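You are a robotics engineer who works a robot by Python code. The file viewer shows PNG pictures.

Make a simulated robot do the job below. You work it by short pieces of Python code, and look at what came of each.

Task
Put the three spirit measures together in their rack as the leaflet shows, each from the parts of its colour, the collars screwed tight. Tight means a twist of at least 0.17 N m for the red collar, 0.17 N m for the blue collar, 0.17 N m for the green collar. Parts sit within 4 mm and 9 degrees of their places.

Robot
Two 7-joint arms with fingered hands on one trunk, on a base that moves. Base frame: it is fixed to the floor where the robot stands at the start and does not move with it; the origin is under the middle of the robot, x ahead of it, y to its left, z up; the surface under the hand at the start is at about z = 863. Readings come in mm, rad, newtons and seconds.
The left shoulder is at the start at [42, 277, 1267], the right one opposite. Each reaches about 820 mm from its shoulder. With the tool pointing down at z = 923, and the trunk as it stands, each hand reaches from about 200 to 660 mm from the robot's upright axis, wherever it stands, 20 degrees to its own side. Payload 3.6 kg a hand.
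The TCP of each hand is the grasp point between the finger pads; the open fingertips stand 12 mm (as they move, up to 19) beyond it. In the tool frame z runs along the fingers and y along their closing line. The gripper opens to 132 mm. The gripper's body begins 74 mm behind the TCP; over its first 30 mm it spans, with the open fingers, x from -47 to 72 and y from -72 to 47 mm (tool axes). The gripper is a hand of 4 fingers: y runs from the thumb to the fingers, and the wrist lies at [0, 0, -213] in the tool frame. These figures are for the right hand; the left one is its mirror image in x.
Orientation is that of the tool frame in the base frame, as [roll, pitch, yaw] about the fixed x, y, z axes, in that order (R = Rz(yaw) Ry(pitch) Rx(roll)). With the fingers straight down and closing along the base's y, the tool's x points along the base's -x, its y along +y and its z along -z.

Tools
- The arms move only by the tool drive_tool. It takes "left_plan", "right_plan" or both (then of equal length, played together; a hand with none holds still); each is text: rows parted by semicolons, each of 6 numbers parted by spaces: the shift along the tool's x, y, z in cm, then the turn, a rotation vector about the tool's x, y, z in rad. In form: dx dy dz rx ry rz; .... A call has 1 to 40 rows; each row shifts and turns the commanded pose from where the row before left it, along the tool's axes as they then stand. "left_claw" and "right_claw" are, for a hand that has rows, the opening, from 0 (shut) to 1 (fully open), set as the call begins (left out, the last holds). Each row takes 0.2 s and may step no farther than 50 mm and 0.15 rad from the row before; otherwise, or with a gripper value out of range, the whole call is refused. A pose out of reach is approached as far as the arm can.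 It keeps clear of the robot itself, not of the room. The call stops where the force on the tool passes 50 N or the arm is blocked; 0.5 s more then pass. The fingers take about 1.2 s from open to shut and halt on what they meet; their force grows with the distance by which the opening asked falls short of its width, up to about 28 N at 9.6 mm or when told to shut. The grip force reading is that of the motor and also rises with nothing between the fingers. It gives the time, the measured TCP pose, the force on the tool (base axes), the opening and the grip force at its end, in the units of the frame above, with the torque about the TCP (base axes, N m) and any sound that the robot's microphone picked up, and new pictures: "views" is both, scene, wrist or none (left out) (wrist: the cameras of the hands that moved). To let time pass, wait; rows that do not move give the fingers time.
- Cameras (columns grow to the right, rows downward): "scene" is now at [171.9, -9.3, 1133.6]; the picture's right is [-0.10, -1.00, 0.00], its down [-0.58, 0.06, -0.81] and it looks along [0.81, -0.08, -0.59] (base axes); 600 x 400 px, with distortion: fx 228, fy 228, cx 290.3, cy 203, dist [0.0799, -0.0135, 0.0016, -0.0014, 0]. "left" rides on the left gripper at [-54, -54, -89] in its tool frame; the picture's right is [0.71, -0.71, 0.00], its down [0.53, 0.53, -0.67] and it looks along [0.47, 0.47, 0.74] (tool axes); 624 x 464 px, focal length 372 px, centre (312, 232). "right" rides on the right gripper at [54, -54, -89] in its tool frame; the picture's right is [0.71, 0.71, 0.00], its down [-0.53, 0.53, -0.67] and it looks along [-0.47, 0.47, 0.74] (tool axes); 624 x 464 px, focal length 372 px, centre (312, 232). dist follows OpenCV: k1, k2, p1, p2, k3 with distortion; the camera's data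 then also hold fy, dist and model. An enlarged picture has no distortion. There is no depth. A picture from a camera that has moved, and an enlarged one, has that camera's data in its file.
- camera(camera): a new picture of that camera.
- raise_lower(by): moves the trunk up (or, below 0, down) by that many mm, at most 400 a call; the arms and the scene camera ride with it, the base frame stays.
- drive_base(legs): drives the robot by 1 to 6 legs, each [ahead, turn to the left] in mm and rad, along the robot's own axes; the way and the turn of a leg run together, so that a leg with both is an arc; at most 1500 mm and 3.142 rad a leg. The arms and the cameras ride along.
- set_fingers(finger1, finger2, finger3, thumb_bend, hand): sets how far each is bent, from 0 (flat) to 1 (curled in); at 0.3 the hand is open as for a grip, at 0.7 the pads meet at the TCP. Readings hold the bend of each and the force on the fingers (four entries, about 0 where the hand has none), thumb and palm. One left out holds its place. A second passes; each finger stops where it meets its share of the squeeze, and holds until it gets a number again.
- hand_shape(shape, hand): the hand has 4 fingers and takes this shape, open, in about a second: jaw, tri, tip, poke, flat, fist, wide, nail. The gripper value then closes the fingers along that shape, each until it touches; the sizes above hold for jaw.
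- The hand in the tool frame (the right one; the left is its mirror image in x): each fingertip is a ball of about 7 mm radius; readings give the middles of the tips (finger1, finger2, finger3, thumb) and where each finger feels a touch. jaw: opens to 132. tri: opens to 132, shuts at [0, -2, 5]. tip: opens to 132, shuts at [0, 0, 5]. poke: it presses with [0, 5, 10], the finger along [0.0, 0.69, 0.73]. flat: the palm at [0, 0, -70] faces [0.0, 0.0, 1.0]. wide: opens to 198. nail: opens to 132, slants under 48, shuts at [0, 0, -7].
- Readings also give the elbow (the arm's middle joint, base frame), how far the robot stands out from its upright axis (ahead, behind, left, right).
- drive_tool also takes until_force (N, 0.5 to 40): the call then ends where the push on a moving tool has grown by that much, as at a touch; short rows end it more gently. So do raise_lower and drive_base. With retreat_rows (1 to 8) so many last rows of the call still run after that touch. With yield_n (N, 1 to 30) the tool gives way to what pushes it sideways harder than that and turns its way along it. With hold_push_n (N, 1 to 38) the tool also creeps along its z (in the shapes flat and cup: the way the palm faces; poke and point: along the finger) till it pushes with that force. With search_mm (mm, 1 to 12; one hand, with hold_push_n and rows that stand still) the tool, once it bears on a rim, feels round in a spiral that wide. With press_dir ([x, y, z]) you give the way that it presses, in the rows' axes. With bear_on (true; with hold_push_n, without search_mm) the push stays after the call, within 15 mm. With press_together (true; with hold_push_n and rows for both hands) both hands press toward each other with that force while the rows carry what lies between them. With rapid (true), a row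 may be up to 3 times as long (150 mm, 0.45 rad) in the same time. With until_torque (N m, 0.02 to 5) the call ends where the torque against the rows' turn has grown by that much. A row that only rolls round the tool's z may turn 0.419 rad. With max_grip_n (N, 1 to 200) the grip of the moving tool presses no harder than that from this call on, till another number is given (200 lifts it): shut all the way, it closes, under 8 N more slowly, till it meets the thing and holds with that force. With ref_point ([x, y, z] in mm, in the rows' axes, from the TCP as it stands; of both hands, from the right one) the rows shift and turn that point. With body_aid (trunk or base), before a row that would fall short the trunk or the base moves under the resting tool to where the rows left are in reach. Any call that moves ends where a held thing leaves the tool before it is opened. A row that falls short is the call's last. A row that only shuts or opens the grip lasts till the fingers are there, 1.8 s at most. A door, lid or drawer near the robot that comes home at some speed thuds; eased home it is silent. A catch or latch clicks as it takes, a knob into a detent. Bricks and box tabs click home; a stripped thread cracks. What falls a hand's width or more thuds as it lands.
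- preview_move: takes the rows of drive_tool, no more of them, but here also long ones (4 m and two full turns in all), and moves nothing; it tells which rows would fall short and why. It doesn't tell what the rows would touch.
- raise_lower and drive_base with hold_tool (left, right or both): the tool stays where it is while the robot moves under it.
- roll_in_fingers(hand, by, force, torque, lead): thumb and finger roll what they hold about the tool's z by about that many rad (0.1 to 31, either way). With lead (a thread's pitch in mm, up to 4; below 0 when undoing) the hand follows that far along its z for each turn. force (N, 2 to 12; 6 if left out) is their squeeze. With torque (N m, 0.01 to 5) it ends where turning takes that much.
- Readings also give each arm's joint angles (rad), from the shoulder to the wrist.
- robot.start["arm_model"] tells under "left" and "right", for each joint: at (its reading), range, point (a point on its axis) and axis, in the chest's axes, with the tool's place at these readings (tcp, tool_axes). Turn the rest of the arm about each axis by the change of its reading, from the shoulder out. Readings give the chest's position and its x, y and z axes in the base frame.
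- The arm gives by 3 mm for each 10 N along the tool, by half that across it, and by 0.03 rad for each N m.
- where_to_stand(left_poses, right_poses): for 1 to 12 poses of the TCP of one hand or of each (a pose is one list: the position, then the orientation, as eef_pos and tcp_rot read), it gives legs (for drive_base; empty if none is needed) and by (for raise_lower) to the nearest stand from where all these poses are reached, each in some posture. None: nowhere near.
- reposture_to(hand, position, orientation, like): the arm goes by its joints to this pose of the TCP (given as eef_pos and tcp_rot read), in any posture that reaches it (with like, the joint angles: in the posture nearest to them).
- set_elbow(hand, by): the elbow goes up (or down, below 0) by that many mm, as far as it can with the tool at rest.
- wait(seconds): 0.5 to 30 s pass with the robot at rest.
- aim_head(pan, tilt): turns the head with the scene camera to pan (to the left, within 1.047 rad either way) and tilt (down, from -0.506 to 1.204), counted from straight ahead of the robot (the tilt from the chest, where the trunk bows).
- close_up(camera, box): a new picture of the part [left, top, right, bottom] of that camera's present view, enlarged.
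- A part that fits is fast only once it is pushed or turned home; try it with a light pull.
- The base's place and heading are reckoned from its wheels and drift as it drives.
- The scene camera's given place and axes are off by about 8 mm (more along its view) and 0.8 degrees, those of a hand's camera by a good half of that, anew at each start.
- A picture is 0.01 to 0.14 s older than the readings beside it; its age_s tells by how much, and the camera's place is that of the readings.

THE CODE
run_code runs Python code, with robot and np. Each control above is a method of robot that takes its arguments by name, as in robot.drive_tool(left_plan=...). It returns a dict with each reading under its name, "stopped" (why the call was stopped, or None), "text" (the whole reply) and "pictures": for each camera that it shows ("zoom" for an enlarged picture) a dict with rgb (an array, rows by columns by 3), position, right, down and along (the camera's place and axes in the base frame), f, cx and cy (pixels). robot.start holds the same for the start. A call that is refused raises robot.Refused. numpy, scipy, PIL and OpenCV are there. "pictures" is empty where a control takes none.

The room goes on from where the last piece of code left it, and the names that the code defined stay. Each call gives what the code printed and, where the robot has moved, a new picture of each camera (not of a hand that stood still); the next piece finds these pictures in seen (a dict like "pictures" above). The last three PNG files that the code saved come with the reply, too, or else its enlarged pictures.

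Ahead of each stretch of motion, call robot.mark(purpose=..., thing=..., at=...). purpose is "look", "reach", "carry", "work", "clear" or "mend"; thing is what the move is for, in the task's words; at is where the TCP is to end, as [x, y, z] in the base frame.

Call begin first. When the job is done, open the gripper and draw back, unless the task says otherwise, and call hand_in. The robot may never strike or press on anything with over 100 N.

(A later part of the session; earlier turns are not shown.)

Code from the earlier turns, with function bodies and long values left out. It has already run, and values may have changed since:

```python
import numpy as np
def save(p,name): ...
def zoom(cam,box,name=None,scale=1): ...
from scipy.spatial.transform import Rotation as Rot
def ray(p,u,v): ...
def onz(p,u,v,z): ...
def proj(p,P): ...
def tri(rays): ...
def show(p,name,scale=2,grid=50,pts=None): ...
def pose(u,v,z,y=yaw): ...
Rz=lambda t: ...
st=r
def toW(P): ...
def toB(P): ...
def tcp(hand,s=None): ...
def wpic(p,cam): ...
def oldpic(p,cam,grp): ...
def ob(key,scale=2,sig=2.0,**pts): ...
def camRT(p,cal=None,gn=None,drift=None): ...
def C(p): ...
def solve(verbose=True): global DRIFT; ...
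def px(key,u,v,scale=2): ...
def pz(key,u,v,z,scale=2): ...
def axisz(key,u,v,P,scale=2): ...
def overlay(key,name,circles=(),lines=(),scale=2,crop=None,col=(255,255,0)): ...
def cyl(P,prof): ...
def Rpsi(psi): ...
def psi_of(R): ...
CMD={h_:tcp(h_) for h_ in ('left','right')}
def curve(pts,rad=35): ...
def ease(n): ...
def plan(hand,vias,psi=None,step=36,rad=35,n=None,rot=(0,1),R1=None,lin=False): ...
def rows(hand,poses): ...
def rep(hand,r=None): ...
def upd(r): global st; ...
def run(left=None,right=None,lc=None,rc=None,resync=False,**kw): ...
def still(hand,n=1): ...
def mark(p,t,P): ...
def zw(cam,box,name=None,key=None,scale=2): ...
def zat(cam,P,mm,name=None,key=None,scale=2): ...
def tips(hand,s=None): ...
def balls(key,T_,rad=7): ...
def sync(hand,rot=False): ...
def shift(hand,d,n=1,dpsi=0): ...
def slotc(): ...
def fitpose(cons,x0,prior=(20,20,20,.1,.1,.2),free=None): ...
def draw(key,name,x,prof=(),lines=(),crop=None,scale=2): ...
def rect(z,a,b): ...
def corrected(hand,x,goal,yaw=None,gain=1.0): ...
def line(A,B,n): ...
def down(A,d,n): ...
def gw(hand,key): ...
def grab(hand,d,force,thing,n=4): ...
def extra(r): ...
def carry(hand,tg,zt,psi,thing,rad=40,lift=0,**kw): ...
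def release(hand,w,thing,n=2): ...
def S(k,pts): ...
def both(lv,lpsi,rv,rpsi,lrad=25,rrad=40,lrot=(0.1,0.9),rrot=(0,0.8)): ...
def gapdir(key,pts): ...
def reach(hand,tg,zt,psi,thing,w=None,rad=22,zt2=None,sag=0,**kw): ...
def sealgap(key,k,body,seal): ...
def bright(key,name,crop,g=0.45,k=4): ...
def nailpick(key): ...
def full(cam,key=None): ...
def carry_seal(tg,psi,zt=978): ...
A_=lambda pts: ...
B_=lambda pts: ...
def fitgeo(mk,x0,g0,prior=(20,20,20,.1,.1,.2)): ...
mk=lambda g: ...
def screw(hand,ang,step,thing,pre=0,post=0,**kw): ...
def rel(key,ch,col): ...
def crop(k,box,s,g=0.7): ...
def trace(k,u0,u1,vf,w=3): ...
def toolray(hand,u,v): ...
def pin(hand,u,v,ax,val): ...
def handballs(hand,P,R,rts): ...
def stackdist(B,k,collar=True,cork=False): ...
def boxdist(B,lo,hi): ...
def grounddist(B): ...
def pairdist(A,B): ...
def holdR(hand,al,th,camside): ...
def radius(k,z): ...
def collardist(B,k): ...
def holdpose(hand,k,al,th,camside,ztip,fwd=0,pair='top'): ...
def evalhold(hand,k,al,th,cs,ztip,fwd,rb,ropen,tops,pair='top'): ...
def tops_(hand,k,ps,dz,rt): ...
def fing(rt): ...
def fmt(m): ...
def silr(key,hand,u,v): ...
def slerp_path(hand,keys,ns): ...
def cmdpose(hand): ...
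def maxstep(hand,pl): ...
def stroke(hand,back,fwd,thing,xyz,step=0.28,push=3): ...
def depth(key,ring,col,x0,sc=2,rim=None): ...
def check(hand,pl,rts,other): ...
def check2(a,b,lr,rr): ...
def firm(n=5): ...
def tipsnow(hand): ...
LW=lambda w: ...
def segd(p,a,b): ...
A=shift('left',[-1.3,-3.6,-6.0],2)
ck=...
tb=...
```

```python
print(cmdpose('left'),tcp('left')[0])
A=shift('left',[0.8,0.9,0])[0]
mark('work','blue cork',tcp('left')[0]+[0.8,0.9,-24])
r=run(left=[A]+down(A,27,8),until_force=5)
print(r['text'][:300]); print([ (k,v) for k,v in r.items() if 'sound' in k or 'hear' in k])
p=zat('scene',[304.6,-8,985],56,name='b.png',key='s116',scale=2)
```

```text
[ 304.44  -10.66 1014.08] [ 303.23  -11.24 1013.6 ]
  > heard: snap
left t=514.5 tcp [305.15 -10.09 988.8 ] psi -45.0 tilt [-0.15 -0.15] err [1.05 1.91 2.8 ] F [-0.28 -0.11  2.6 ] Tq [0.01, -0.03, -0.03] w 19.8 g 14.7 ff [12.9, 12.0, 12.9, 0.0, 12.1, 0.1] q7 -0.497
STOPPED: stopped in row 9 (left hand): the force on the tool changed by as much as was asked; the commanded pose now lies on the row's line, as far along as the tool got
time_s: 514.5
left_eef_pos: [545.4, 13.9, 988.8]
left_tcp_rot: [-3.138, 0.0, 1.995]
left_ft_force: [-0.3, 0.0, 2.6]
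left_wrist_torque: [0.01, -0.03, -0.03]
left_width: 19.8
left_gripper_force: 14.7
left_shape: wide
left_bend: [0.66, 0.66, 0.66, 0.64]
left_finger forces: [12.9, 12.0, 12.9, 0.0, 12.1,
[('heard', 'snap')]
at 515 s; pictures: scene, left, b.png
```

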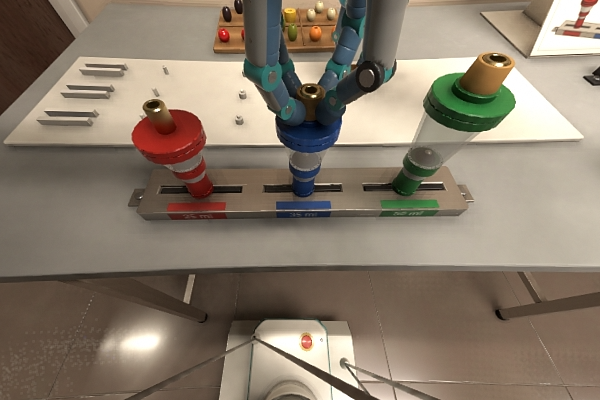

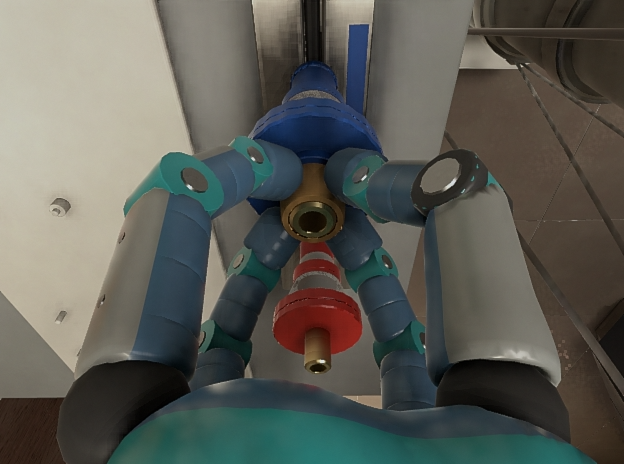

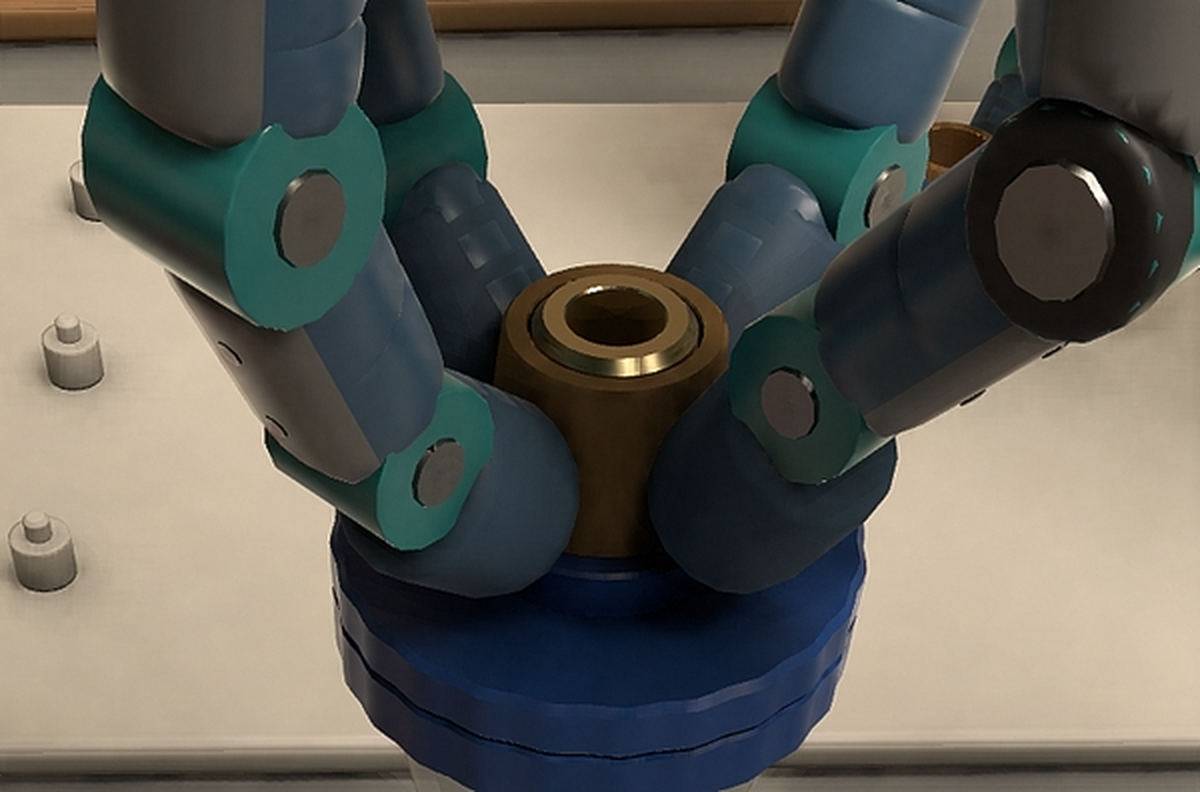

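```python
sync('left'); sync('right')
PL=CMD['left'][0]; PRr=CMD['right'][0]; tg=np.array([302.5,106.8,1007])
pL=plan('left',[[PL[0],PL[1],1045],[370,160,1060],[440,290,1040]],rad=40)
pR=plan('right',[[PRr[0],PRr[1],960],[400,20,1032],[tg[0],tg[1],1032],tg],rad=40)
print(len(pL),len(pR))
pR=[CMD['right']]*2+pR
n=max(len(pL),len(pR)); pL=pL+[pL[-1]]*(n-len(pL)); pR=pR+[pR[-1]]*(n-len(pR))
for a,b in zip(pL,pR): print(a[0],b[0],round(np.linalg.norm(a[0]-b[0])))
check2(pL,pR,[29]*4,[15]*4)
print(robot.preview_move(left_plan=rows('left',pL),right_plan=rows('right',pR))['text'][:700])
```

```text
13 14
[ 305.15  -10.09 1000.2 ] [ 535.65 -100.62  886.7 ] 272
[ 305.36   -9.54 1022.95] [ 535.65 -100.62  886.7 ] 283
[ 313.59   12.05 1045.4 ] [ 535.65 -100.62  898.  ] 289
[ 325.65   43.67 1049.74] [ 535.65 -100.62  920.61] 286
[ 337.79   75.51 1052.55] [529.48 -95.14 952.94] 275
[ 349.92  107.34 1055.36] [509.84 -77.67 973.58] 258
[ 362.31  139.11 1057.73] [486.31 -56.75 986.19] 243
[ 376.26  170.3  1057.31] [462.76 -35.81 998.69] 231
[ 391.82  200.52 1053.77] [ 439.2   -14.86 1011.19] 225
[ 407.88  230.35 1049.18] [ 415.46    6.26 1023.  ] 226
[ 423.94  260.17 1044.59] [ 390.73   28.26 1030.19] 235
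[ 434.65  280.06 1041.53] [ 365.45   50.75 1032.  ] 240
[ 440.  290. 1040.] [ 340.13   73.3  1032.  ] 239
[ 440.  290. 1040.] [ 314.86   95.8  1030.4 ] 231
[ 440.  290. 1040.] [ 302.5  106.8 1018.3] 230
[ 440.  290. 1040.] [ 302.5  106.8 1007. ] 231
hands 75(cam) Lground 113(f1_2) Rground 8(f0_2) LR 62(f2_2) LB 14(f2_2) LG 57(f0_1) RR 17(f1_2) RB 59(f0_1) RG 106(f0_0)
every row is in reach
left fingertips at the last pose, as now bent (base frame): [[784.0, 234.0, 1036.0], [791.0, 253.0, 1036.0], [772.0, 260.0, 1036.0], [765.0, 241.0, 1036.0]]
right fingertips at the last pose, as now bent (base frame): [[573.0, 120.0, 1001.0], [579.0, 141.0, 1001.0], [601.0, 132.0, 1002.0], [591.0, 115.0, 1001.0]]
at 515 s; pictures: scene
```

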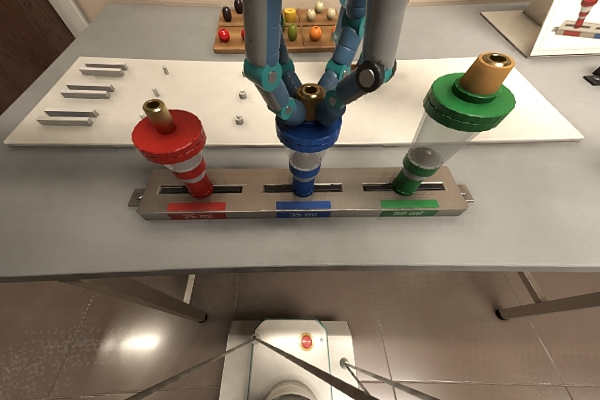

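```python
r=release('left',LW(44),'blue cork',2)
print(r['left_fingertips'])
assert r['left_width']>36
mark('carry','red cork',tg)
r=run(left=pL,right=pR)
p=zat('scene',[302.5,106.8,988],62,name='b.png',key='s117',scale=2)
p=zat('right',[302.5,106.8,987],44,name='a.png',key='r117',scale=2)
```

```text
left t=516.2 tcp [305.48 -10.39 987.2 ] psi -45.0 tilt [-0.23 -0.06] err [ 0.33 -0.3  -1.6 ] F [-0.16 -0.7   0.1 ] Tq [-0.03, 0.03, 0.01] w 45.7 g 0.1 ff [0.1, 0.1, 0.0, 0.1, 0.0, 0.0] q7 -0.499
[[-28.4, 0.4, 4.4], [-0.6, 28.1, 5.3], [28.9, -0.1, 5.1], [0.4, -28.4, 4.7]]
left t=519.9 tcp [ 440.99  289.97 1039.9 ] psi -45.0 tilt [-0.23 -0.06] err [ 0.99 -0.03 -0.1 ] F [-0.16 -0.7   0.8 ] Tq [-0.05, 0.0, 0.03] w 45.7 g 0.0 ff [0.0, 0.0, 0.1, 0.0, 0.0, 0.1] q7 -1.417
right t=519.9 tcp [ 302.15  107.68 1005.6 ] psi 44.4 tilt [0.18 0.14] err [-0.35  0.88 -1.4 ] F [-0.16  0.15  0.2 ] Tq [0.0, 0.0, -0.01] w 16.9 g 9.6 ff [6.1, 12.0, 11.5, 0.0, 7.9, 0.0] q7 2.581
at 520 s; pictures: scene, right, left, b.png, a.png
```

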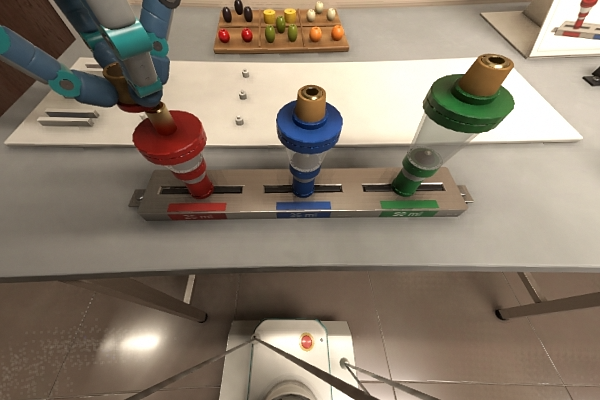

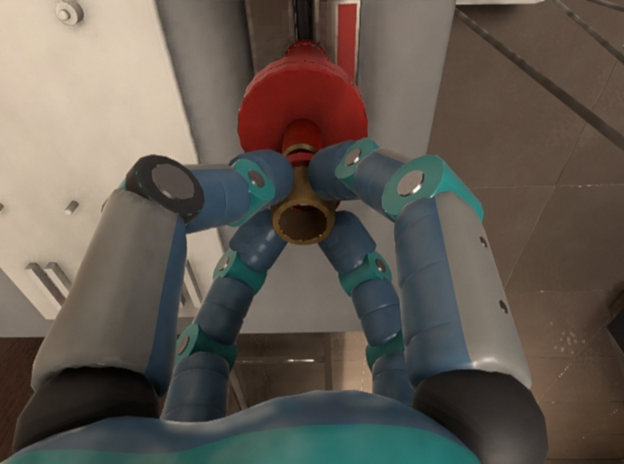

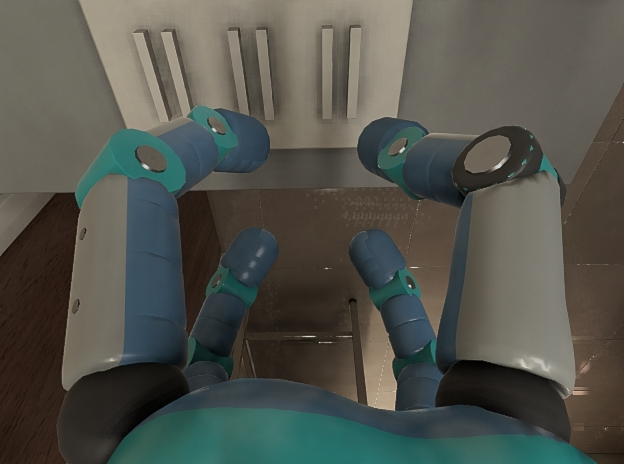

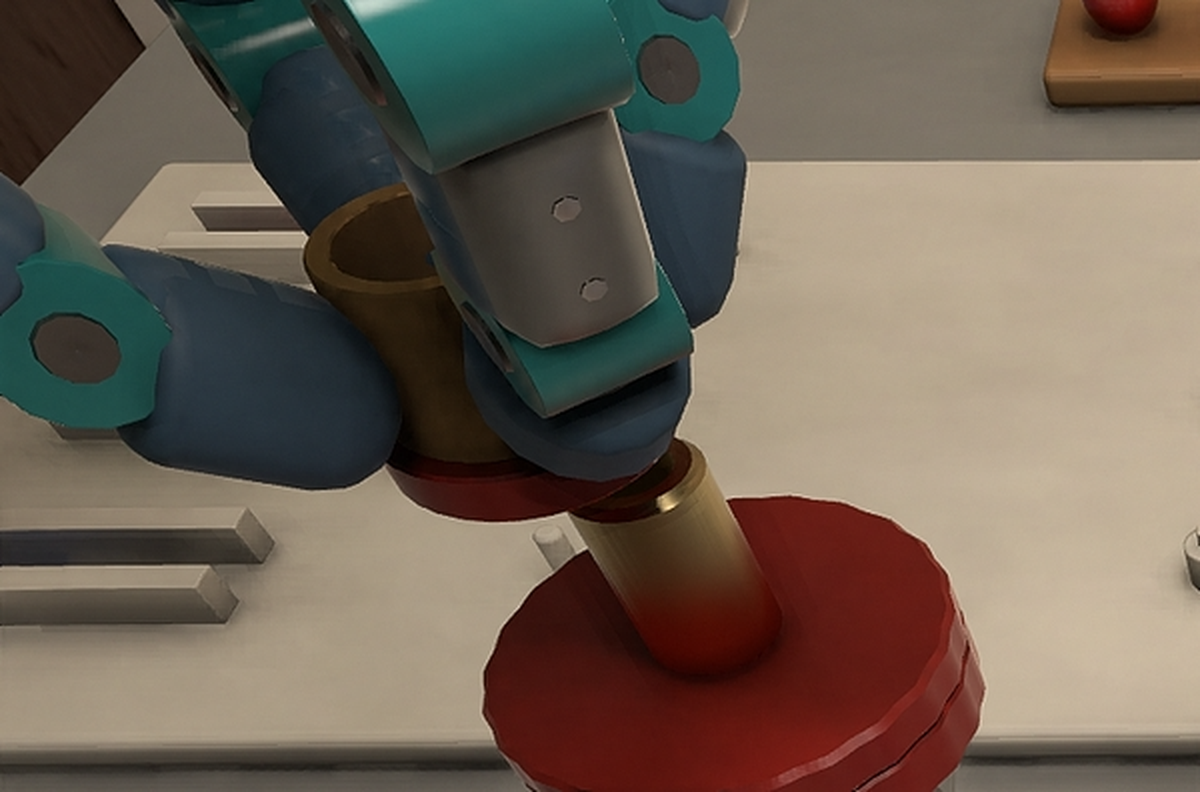

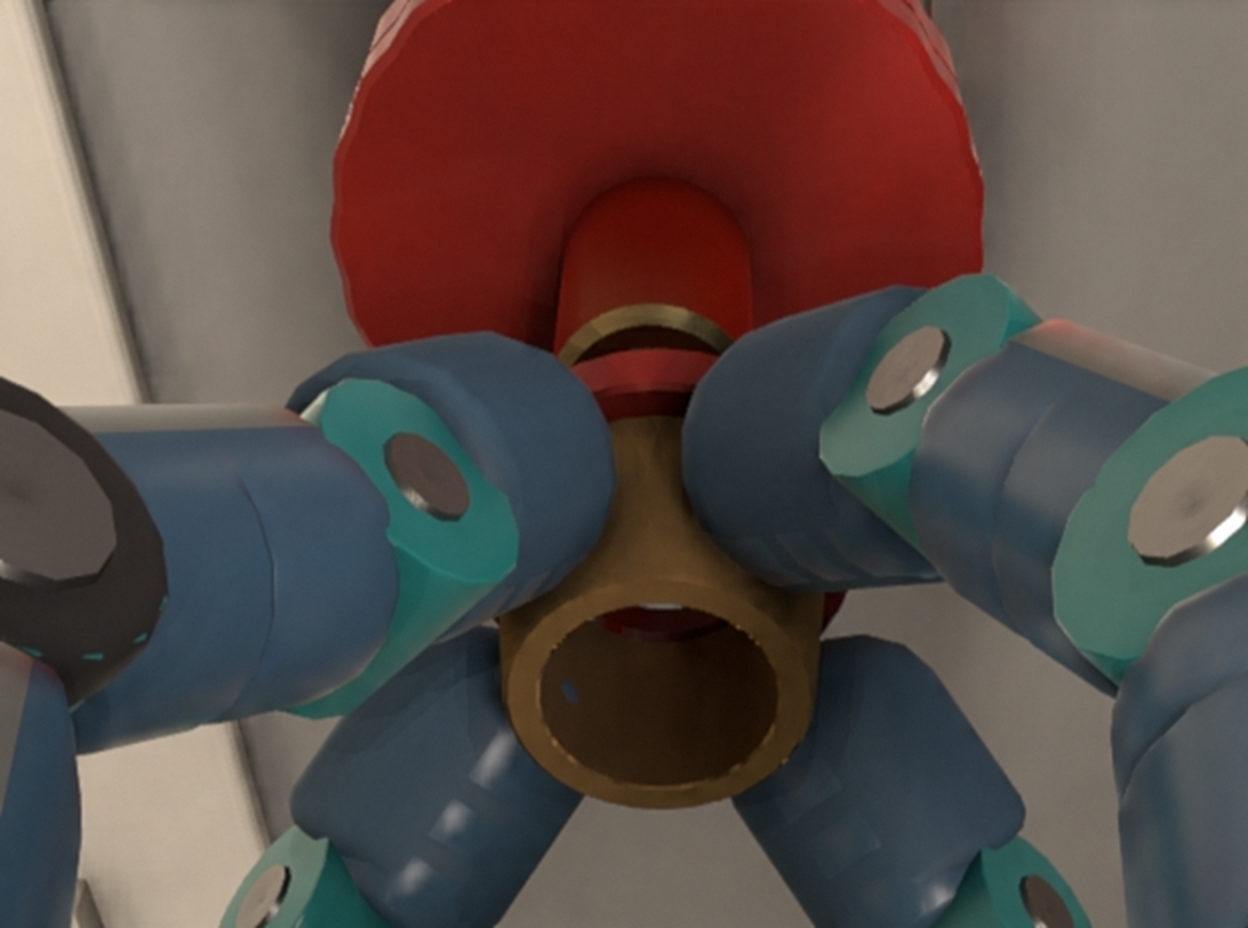

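```python
print(st['right_fingertips'],st['right_touch'])
ck=[('r117','c',(21,7.9),[(540,695),(779,695),(659,602),(659,787)]),
('r117','c',(21,9.9),[(659,578),(659,810),(507,695),(812,695)]),
('r117','c',(0,14),[(655,348),(590,360),(715,355)]),
('s117','c',(21,7.9),[(328,255),(400,196),(390,280),(350,222)]),
('s117','c',(0,14),[(500,521),(430,510),(580,506),(390,475)])]
tb=[('r117','c',(12,26.2),[(332,225),(983,200),(360,90),(955,100)]),
('r117','c',(13,7.15),[(657,176)]),
('r117','c',(33.5,7.15),[(650,304),(585,325),(715,327)]),
('s117','c',(33.5,7.15),[(706,463),(620,523),(680,506),(680,438)]),
('s117','c',(13,7.15),[(710,675),(782,618),(760,657)]),
('s117','c',(12,26.2),[(483,705),(780,496),(530,598),(900,530)])]
R={}
for key in ('r117','s117'):
    a=fitpose([c for c in ck if c[0]==key],[302,107.7,985.5,0,0,0],(20,20,1.5,.02,.02,.1))
    b=fitpose([c for c in tb if c[0]==key],[302.5,106.8,944,0,0,0],(20,20,1.5,.01,.01,.1))
    Rt=Rot.from_rotvec([b[3],b[4],0]).as_matrix(); top=b[:3]+Rt@[0,0,34.5]
    print(key,'d',top-a[:3]); R[key]=(a,b,top)
pq=(20,20,20,.03,.03,.1)
xc=fitpose(ck,[302,107.7,985.5,0,0,0],pq); xt=fitpose(tb,[302.5,106.8,944,0,0,0],pq)
Rt=Rot.from_rotvec([xt[3],xt[4],0]).as_matrix(); top=xt[:3]+Rt@[0,0,34.5]
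print('joint',top,xc[:3],top-xc[:3])
draw('s117','a.png',xc,[(0,14),(21,7.9),(21,9.9)],scale=1.5)
draw('s117','b.png',xt,[(12,26.2),(13,7.15),(33.5,7.15),(34.5,6.2)],scale=1.5)
```

```text
[[13.9, 0.4, 4.9], [-0.6, 16.5, 4.4], [-15.0, -0.7, 3.5], [-0.2, -11.4, 4.7]] [[8.5, 1.5, 5.0], [-1.0, 13.0, 5.1], [-12.2, 0.5, 4.3], [-1.9, -8.5, 4.4]]
pose [299.94 113.11 984.55] deg [ 0.57 -0.04 -0.37] res mm [-0.1  -0.09  0.09 -0.08 -0.04  0.05  0.08  0.08  0.   -0.02 -0.05]
pose [300.62 104.97 947.17] deg [-0.    0.24  0.14] res mm [ 0.06  0.12  0.05  0.06 -0.1   0.04  0.03 -0.07]
r117 d [ 0.82 -8.14 -2.87]
pose [303.06 114.68 982.67] deg [0.45 0.73 0.36] res mm [ 0.09  0.06 -0.02 -0.28 -0.05 -0.17  0.02  0.15]
pose [301.72 105.77 945.28] deg [ 0.2  -0.07 -0.98] res mm [ 0.01  0.1   0.18  0.33 -0.06 -0.02 -0.11  0.25  0.27 -0.32 -0.22]
s117 d [-1.39 -9.03 -2.89]
pose [299.94 112.53 984.7 ] deg [-0.22  0.37 -0.49] res mm [-0.29  0.06  0.01  0.11 -0.11  0.26 -0.11  0.23 -0.36 -0.4  -0.39 -0.56 -0.42  0.12 -0.85 -0.41 -0.59 -0.24 -0.08]
pose [300.74 105.18 946.03] deg [-0.28  0.01  0.72] res mm [ 0.2   0.35  0.07  0.17 -0.37 -0.23 -0.13 -0.31  0.33  0.18  0.48  0.31 -0.13  0.07 -0.08  0.04  0.26 -0.25 -0.3 ]
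joint [300.74 105.35 980.53] [299.94 112.53 984.7 ] [ 0.81 -7.19 -4.17]
at 520 s; pictures: a.png, b.png
```

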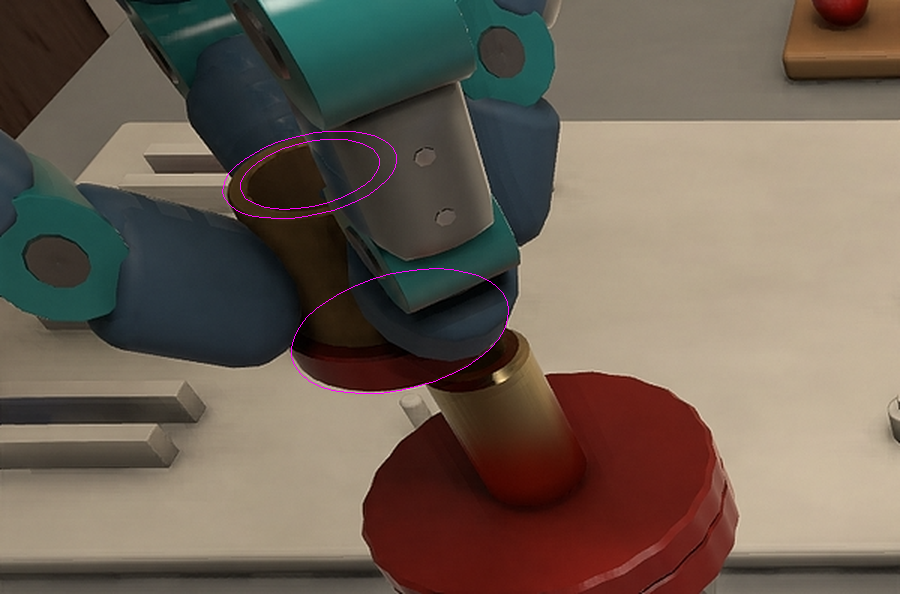

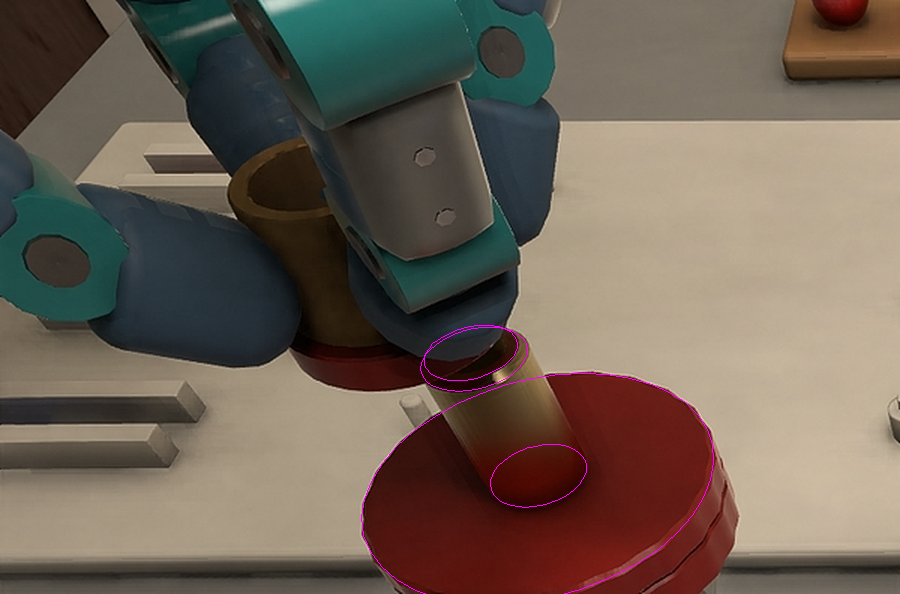

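```python
print(cmdpose('right'),tcp('right')[0],CMD['right'][0])
A=shift('right',[0.8,-7.0,-0.5],2)
mark('carry','red cork',A[-1][0])
r=run(right=A)
p=zat('scene',[302.5,106.8,988],62,name='b.png',key='s118',scale=2)
p=zat('right',[302.5,106.8,987],44,name='a.png',key='r118',scale=2)
print(cmdpose('right'),tcp('right')[0],CMD['right'][0])
```

```text
[ 303.32  108.77 1005.87] [ 302.15  107.68 1005.6 ] [ 302.5  106.8 1007. ]
right t=520.8 tcp [ 304.45  101.6  1005.7 ] psi 44.3 tilt [0.35 0.21] err [ 1.15  1.8  -0.8 ] F [ 0.69 -0.7  -0.4 ] Tq [0.0, 0.01, -0.02] w 16.8 g 10.1 ff [6.1, 12.1, 11.5, 0.1, 8.0, 0.1] q7 2.583
[ 303.82  101.75 1005.12] [ 304.45  101.6  1005.7 ] [ 303.3   99.8 1006.5]
at 521 s; pictures: scene, right, b.png, a.png
```

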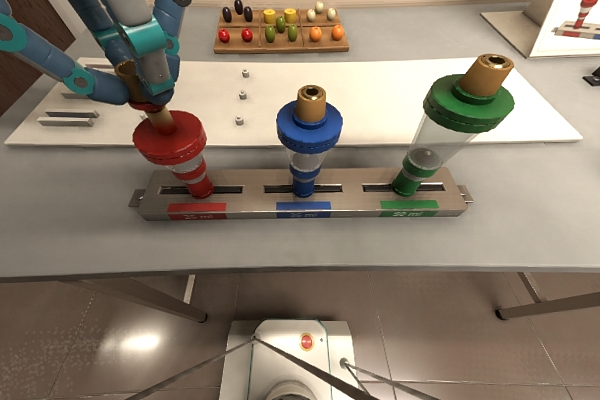

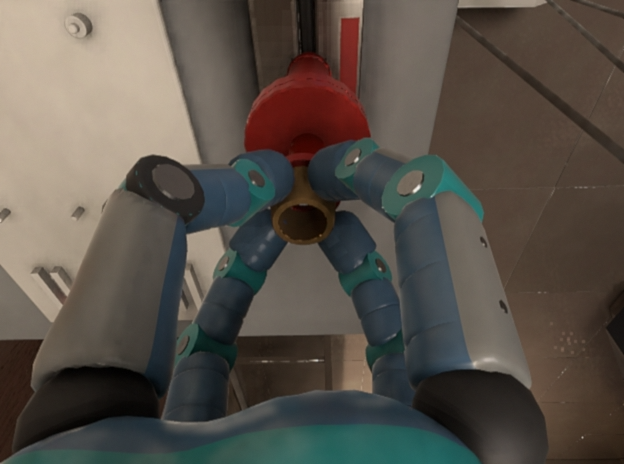

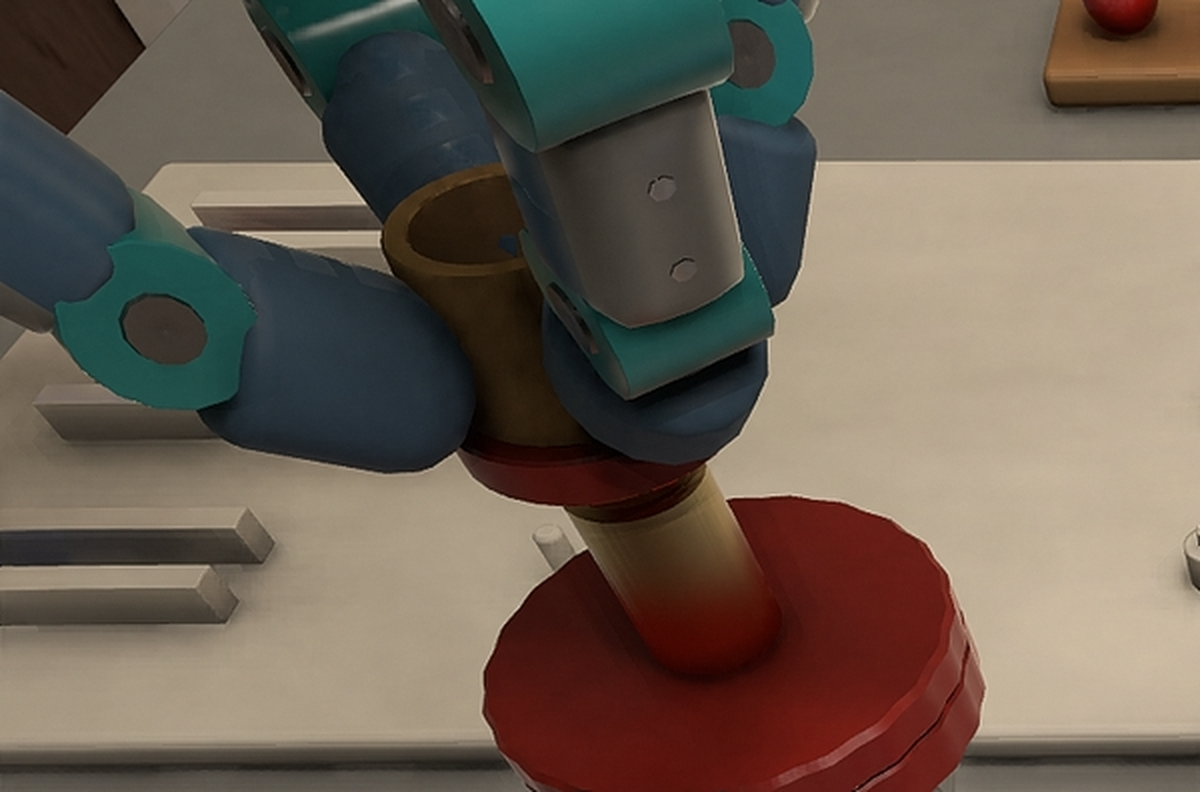

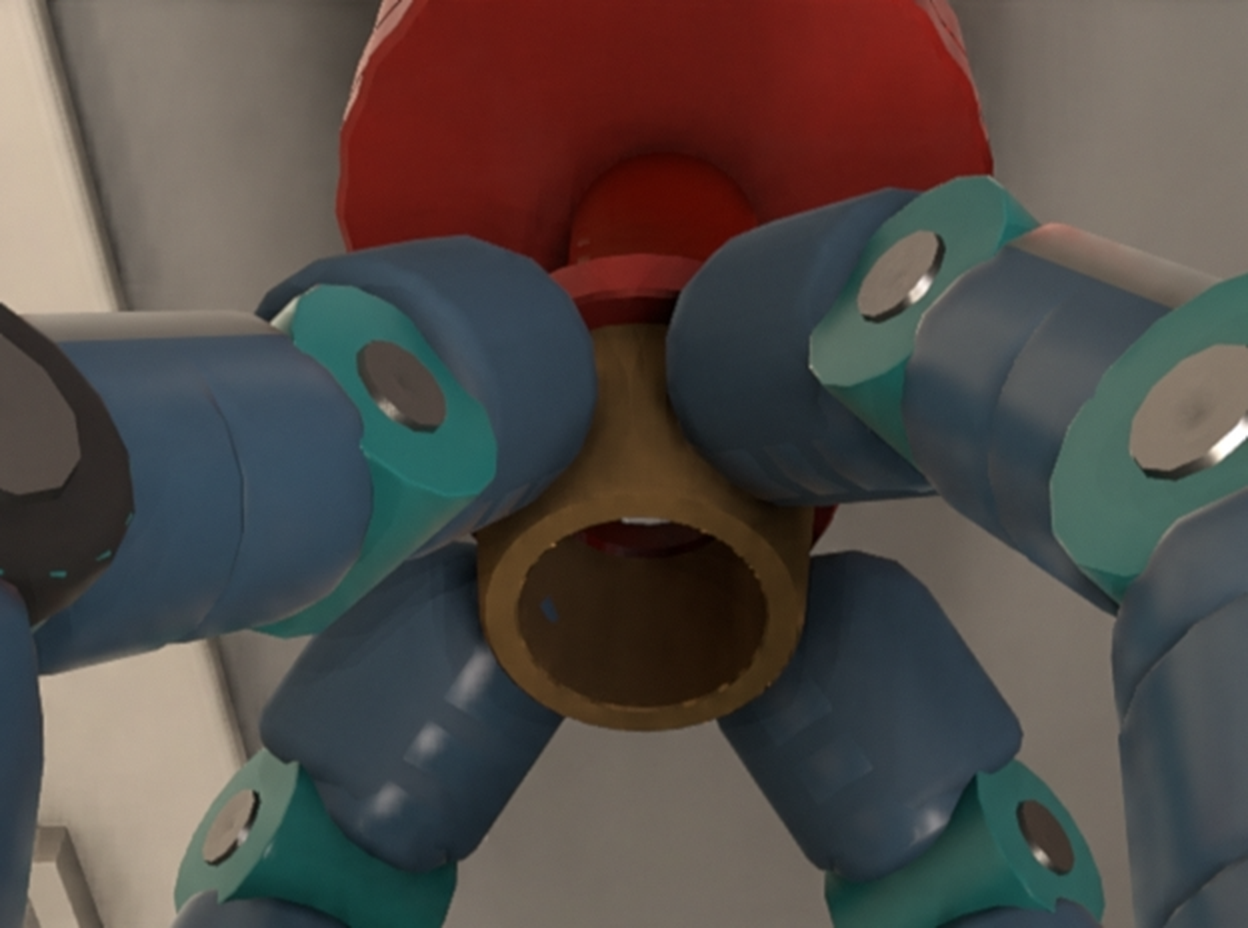

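```python
A=shift('right',[-1.1,-1.1,-1.0])[0]
mark('work','red cork',tcp('right')[0]+[-1.1,-1.1,-28])
r=run(right=[A]+down(A,30,9),until_force=5)
print(r.get('heard'))
p=zat('scene',[302.5,106.8,970],62,name='b.png',key='s119',scale=2)
p=zat('right',[302.5,106.8,968],44,name='a.png',key='r119',scale=1.5)
```

```text
> heard: snap
right t=523.6 tcp [304.52 102.27 977.6 ] psi 44.3 tilt [0.35 0.21] err [2.32 3.57 2.1 ] F [1.04 0.07 2.9 ] Tq [0.03, 0.0, 0.0] w 17.4 g 14.2 ff [8.9, 14.9, 13.8, 0.0, 11.6, 0.0] q7 2.576
STOPPED: stopped in row 10 (right hand): the force on the tool changed by as much as was asked; the commanded pose now lies on the row's line, as far along as the tool got
snap
at 524 s; pictures: scene, right, b.png, a.png
```

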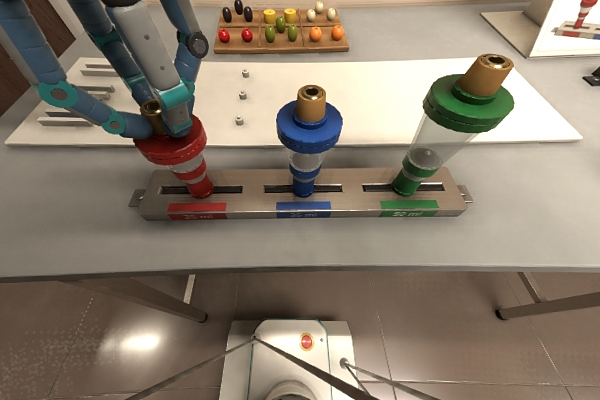

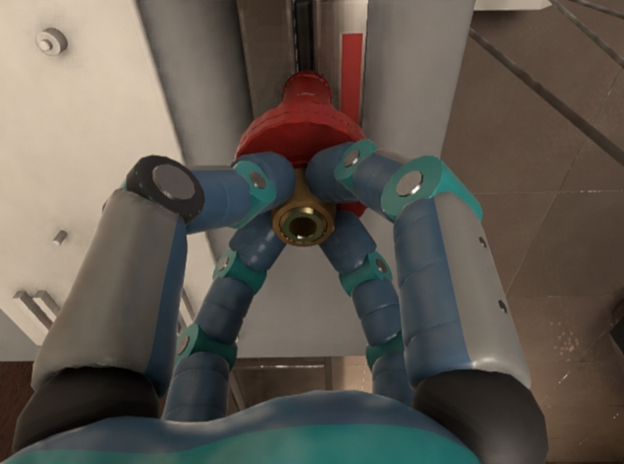

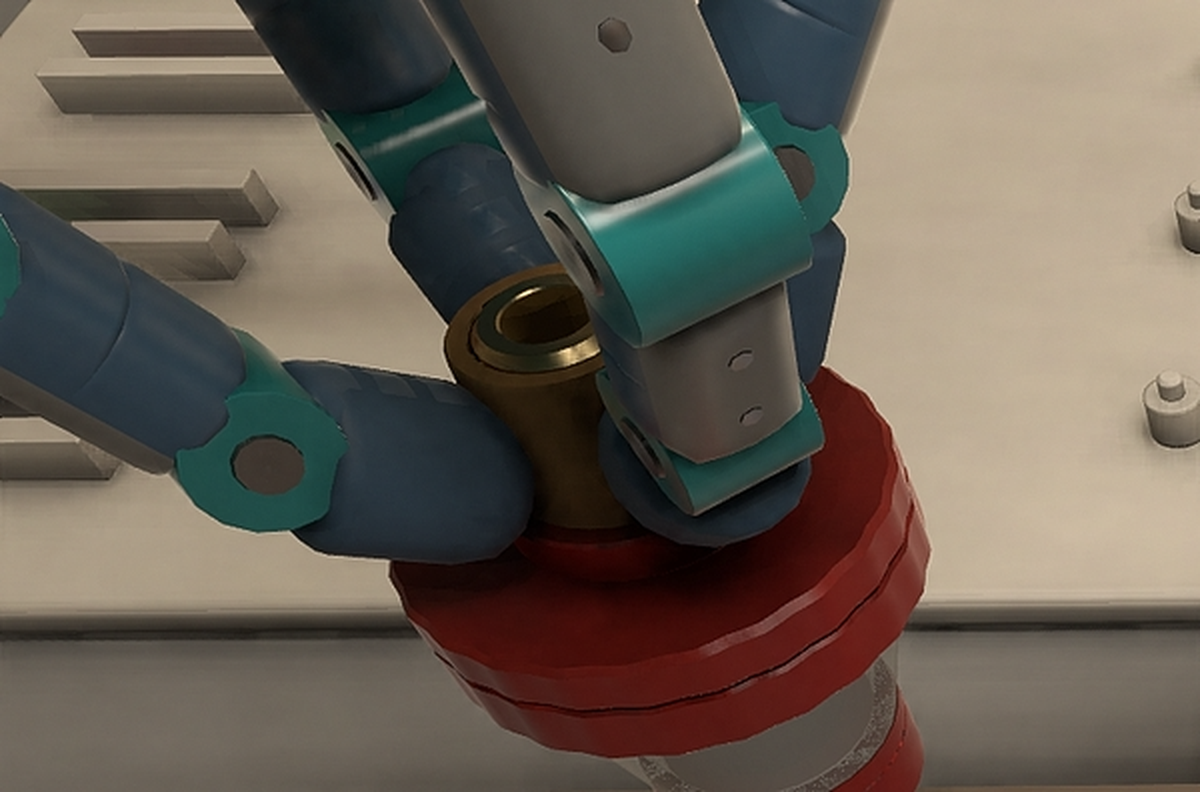

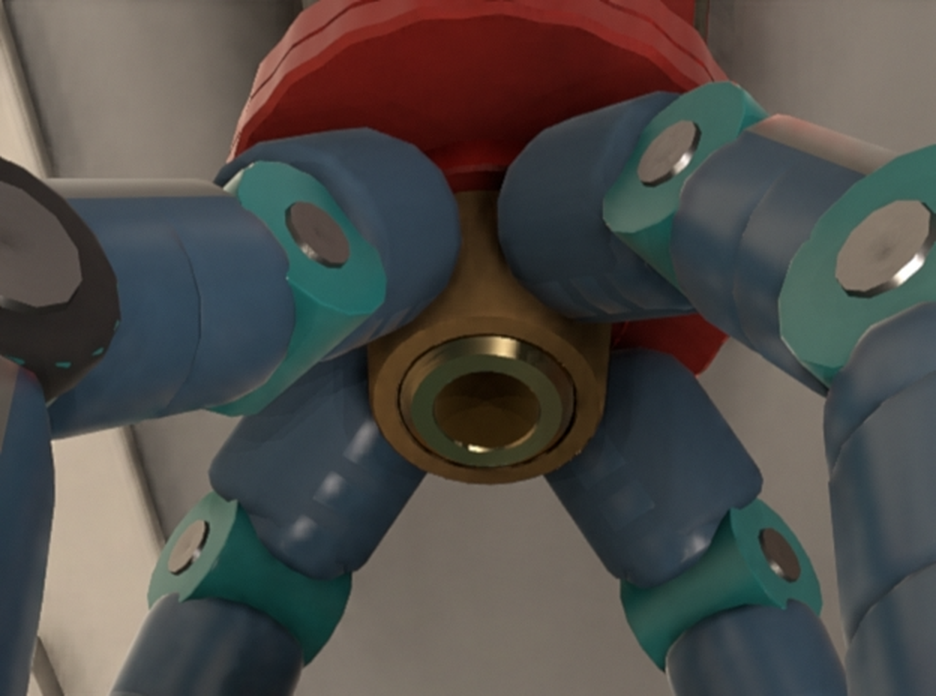

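```python
p=zat('scene',[302.5,106.8,885],60,name='a.png',key='s120r',scale=1.6)
p=zat('scene',[304.6,-9.3,885],60,name='b.png',key='s120b',scale=1.6)
p=zat('scene',[307,-124.2,885],60,name='c.png',key='s120g',scale=1.6)
```

```text
at 524 s; pictures: a.png, b.png, c.png
```

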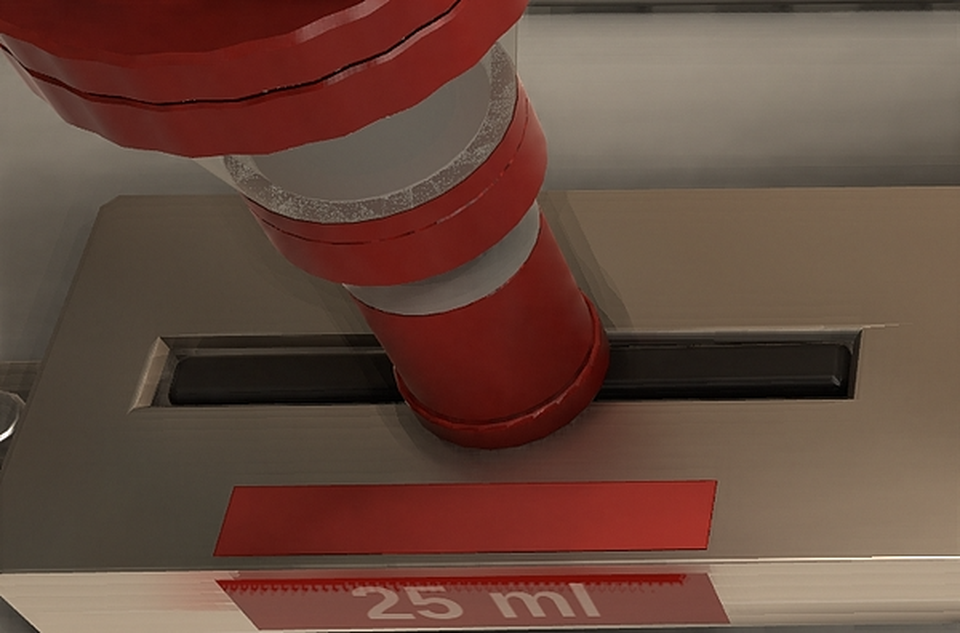

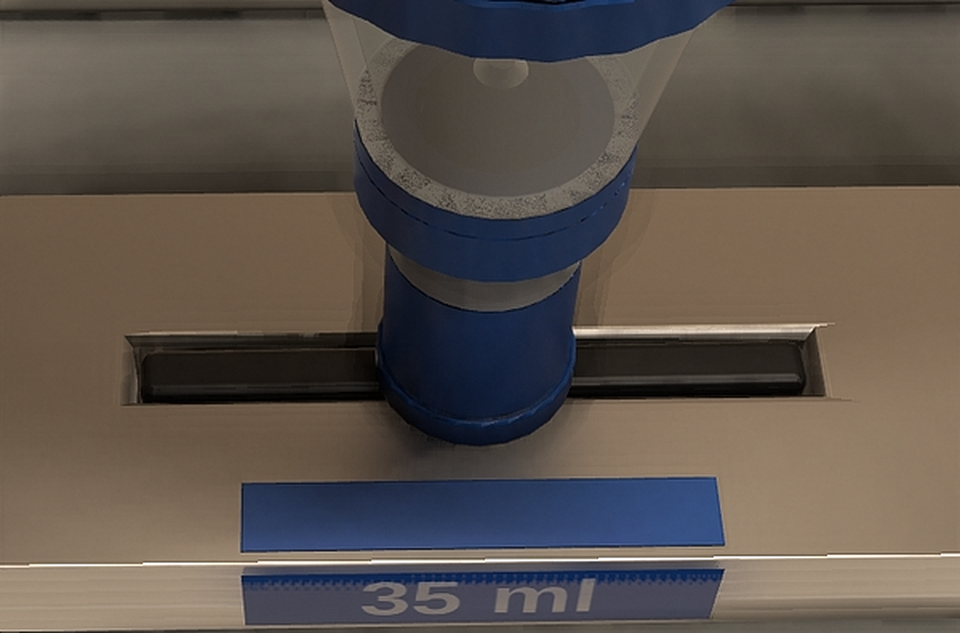

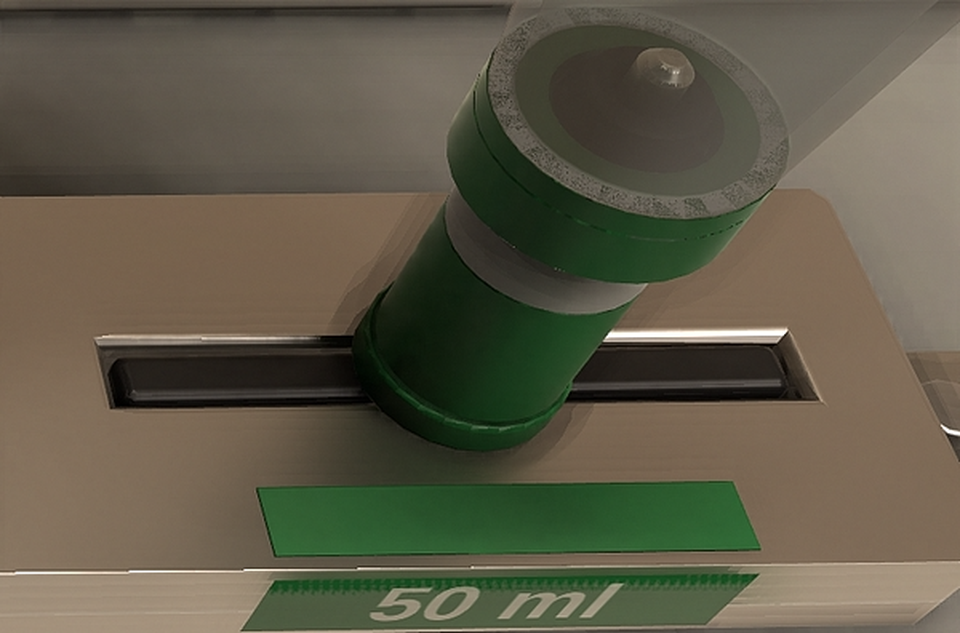

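```python
sync('right')
P=CMD['right'][0]
pR=plan('right',[[P[0],P[1],1055],[440,-60,1065]],rad=40)
check2([CMD['left']]*len(pR),pR,[29]*4,[29]*4)
pv=robot.preview_move(right_plan=rows('right',pR))['text']; assert 'every row is in reach' in pv,pv
r=release('right',44,'red cork',2)
print(r['right_fingertips']); assert r['right_width']>36
mark('clear','red cork',pR[-1][0])
r=run(right=pR)
p=zat('scene',[305,-10,950],190,name='b.png',key='s121',scale=2)
```

```text
hands 101(cam) Lground 161(f1_2) Rground 102(f0_2) LR 177(f3_1) LB 263(f3_0) LG 347(cam) RR 11(f1_2) RB 57(f3_1) RG 104(f0_1)
right t=525.0 tcp [304.75 101.08 976.9 ] psi 44.3 tilt [0.35 0.21] err [ 0.24 -1.19 -0.7 ] F [-0.07  0.19  0.1 ] Tq [-0.03, 0.02, 0.01] w 45.3 g 0.0 ff [0.0, 0.1, 0.0, 0.0, 0.1, 0.0] q7 2.574
[[28.5, 0.1, 5.1], [-0.4, 29.7, 4.6], [-28.7, -0.2, 5.4], [0.9, -28.3, 5.4]]
right t=527.5 tcp [ 436.26  -61.81 1063.6 ] psi 44.3 tilt [0.26 0.3 ] err [-3.74 -1.81 -1.4 ] F [ 0.22 -0.02  0.4 ] Tq [0.0, 0.0, -0.01] w 45.2 g 0.0 ff [0.0, 0.0, 0.1, 0.0, 0.0, 0.0] q7 2.166
at 527 s; pictures: scene, right, b.png
```

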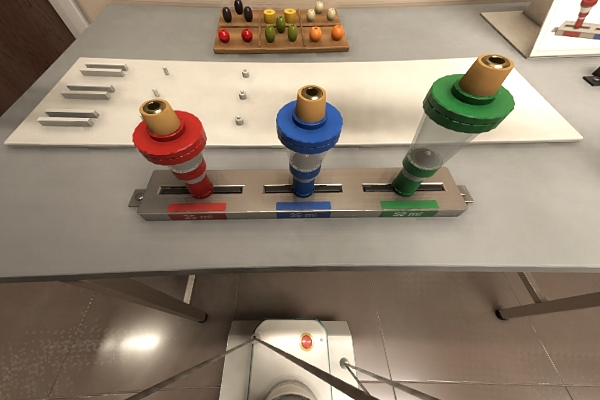

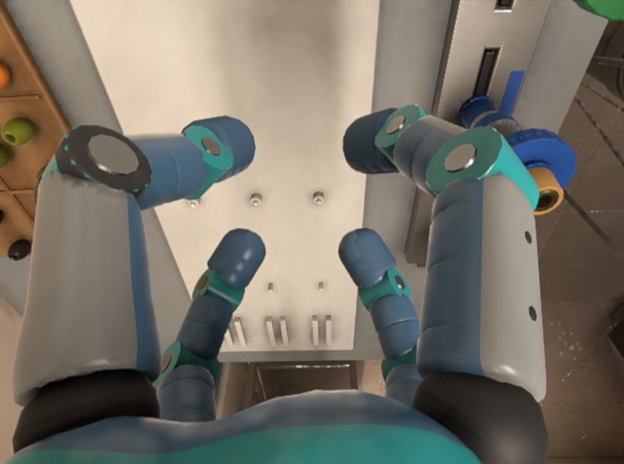

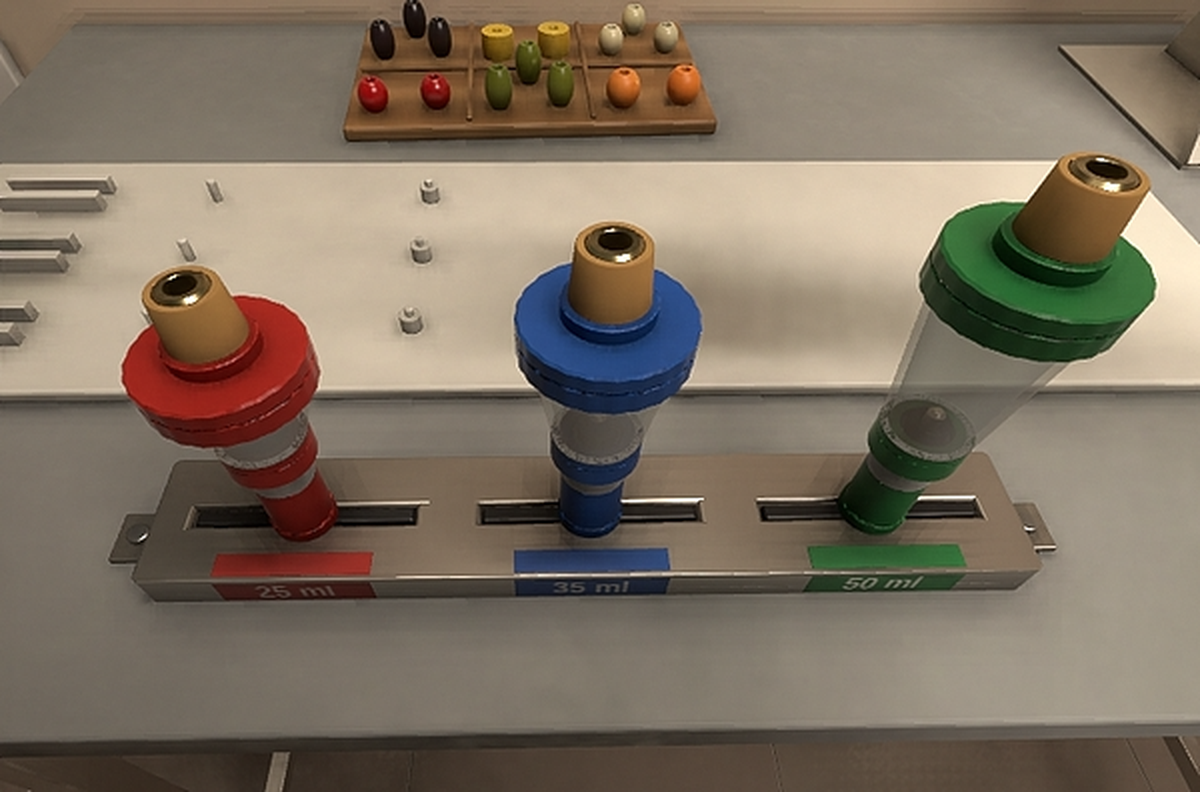

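```python
p=zat('scene',[302.5,106.8,940],95,name='a.png',key='f1',scale=1.8)
p=zat('scene',[304.6,-9.3,945],95,name='b.png',key='f2',scale=1.8)
p=zat('scene',[307,-124.2,955],105,name='c.png',key='f3',scale=1.8)
```

```text
at 527 s; pictures: a.png, b.png, c.png
```

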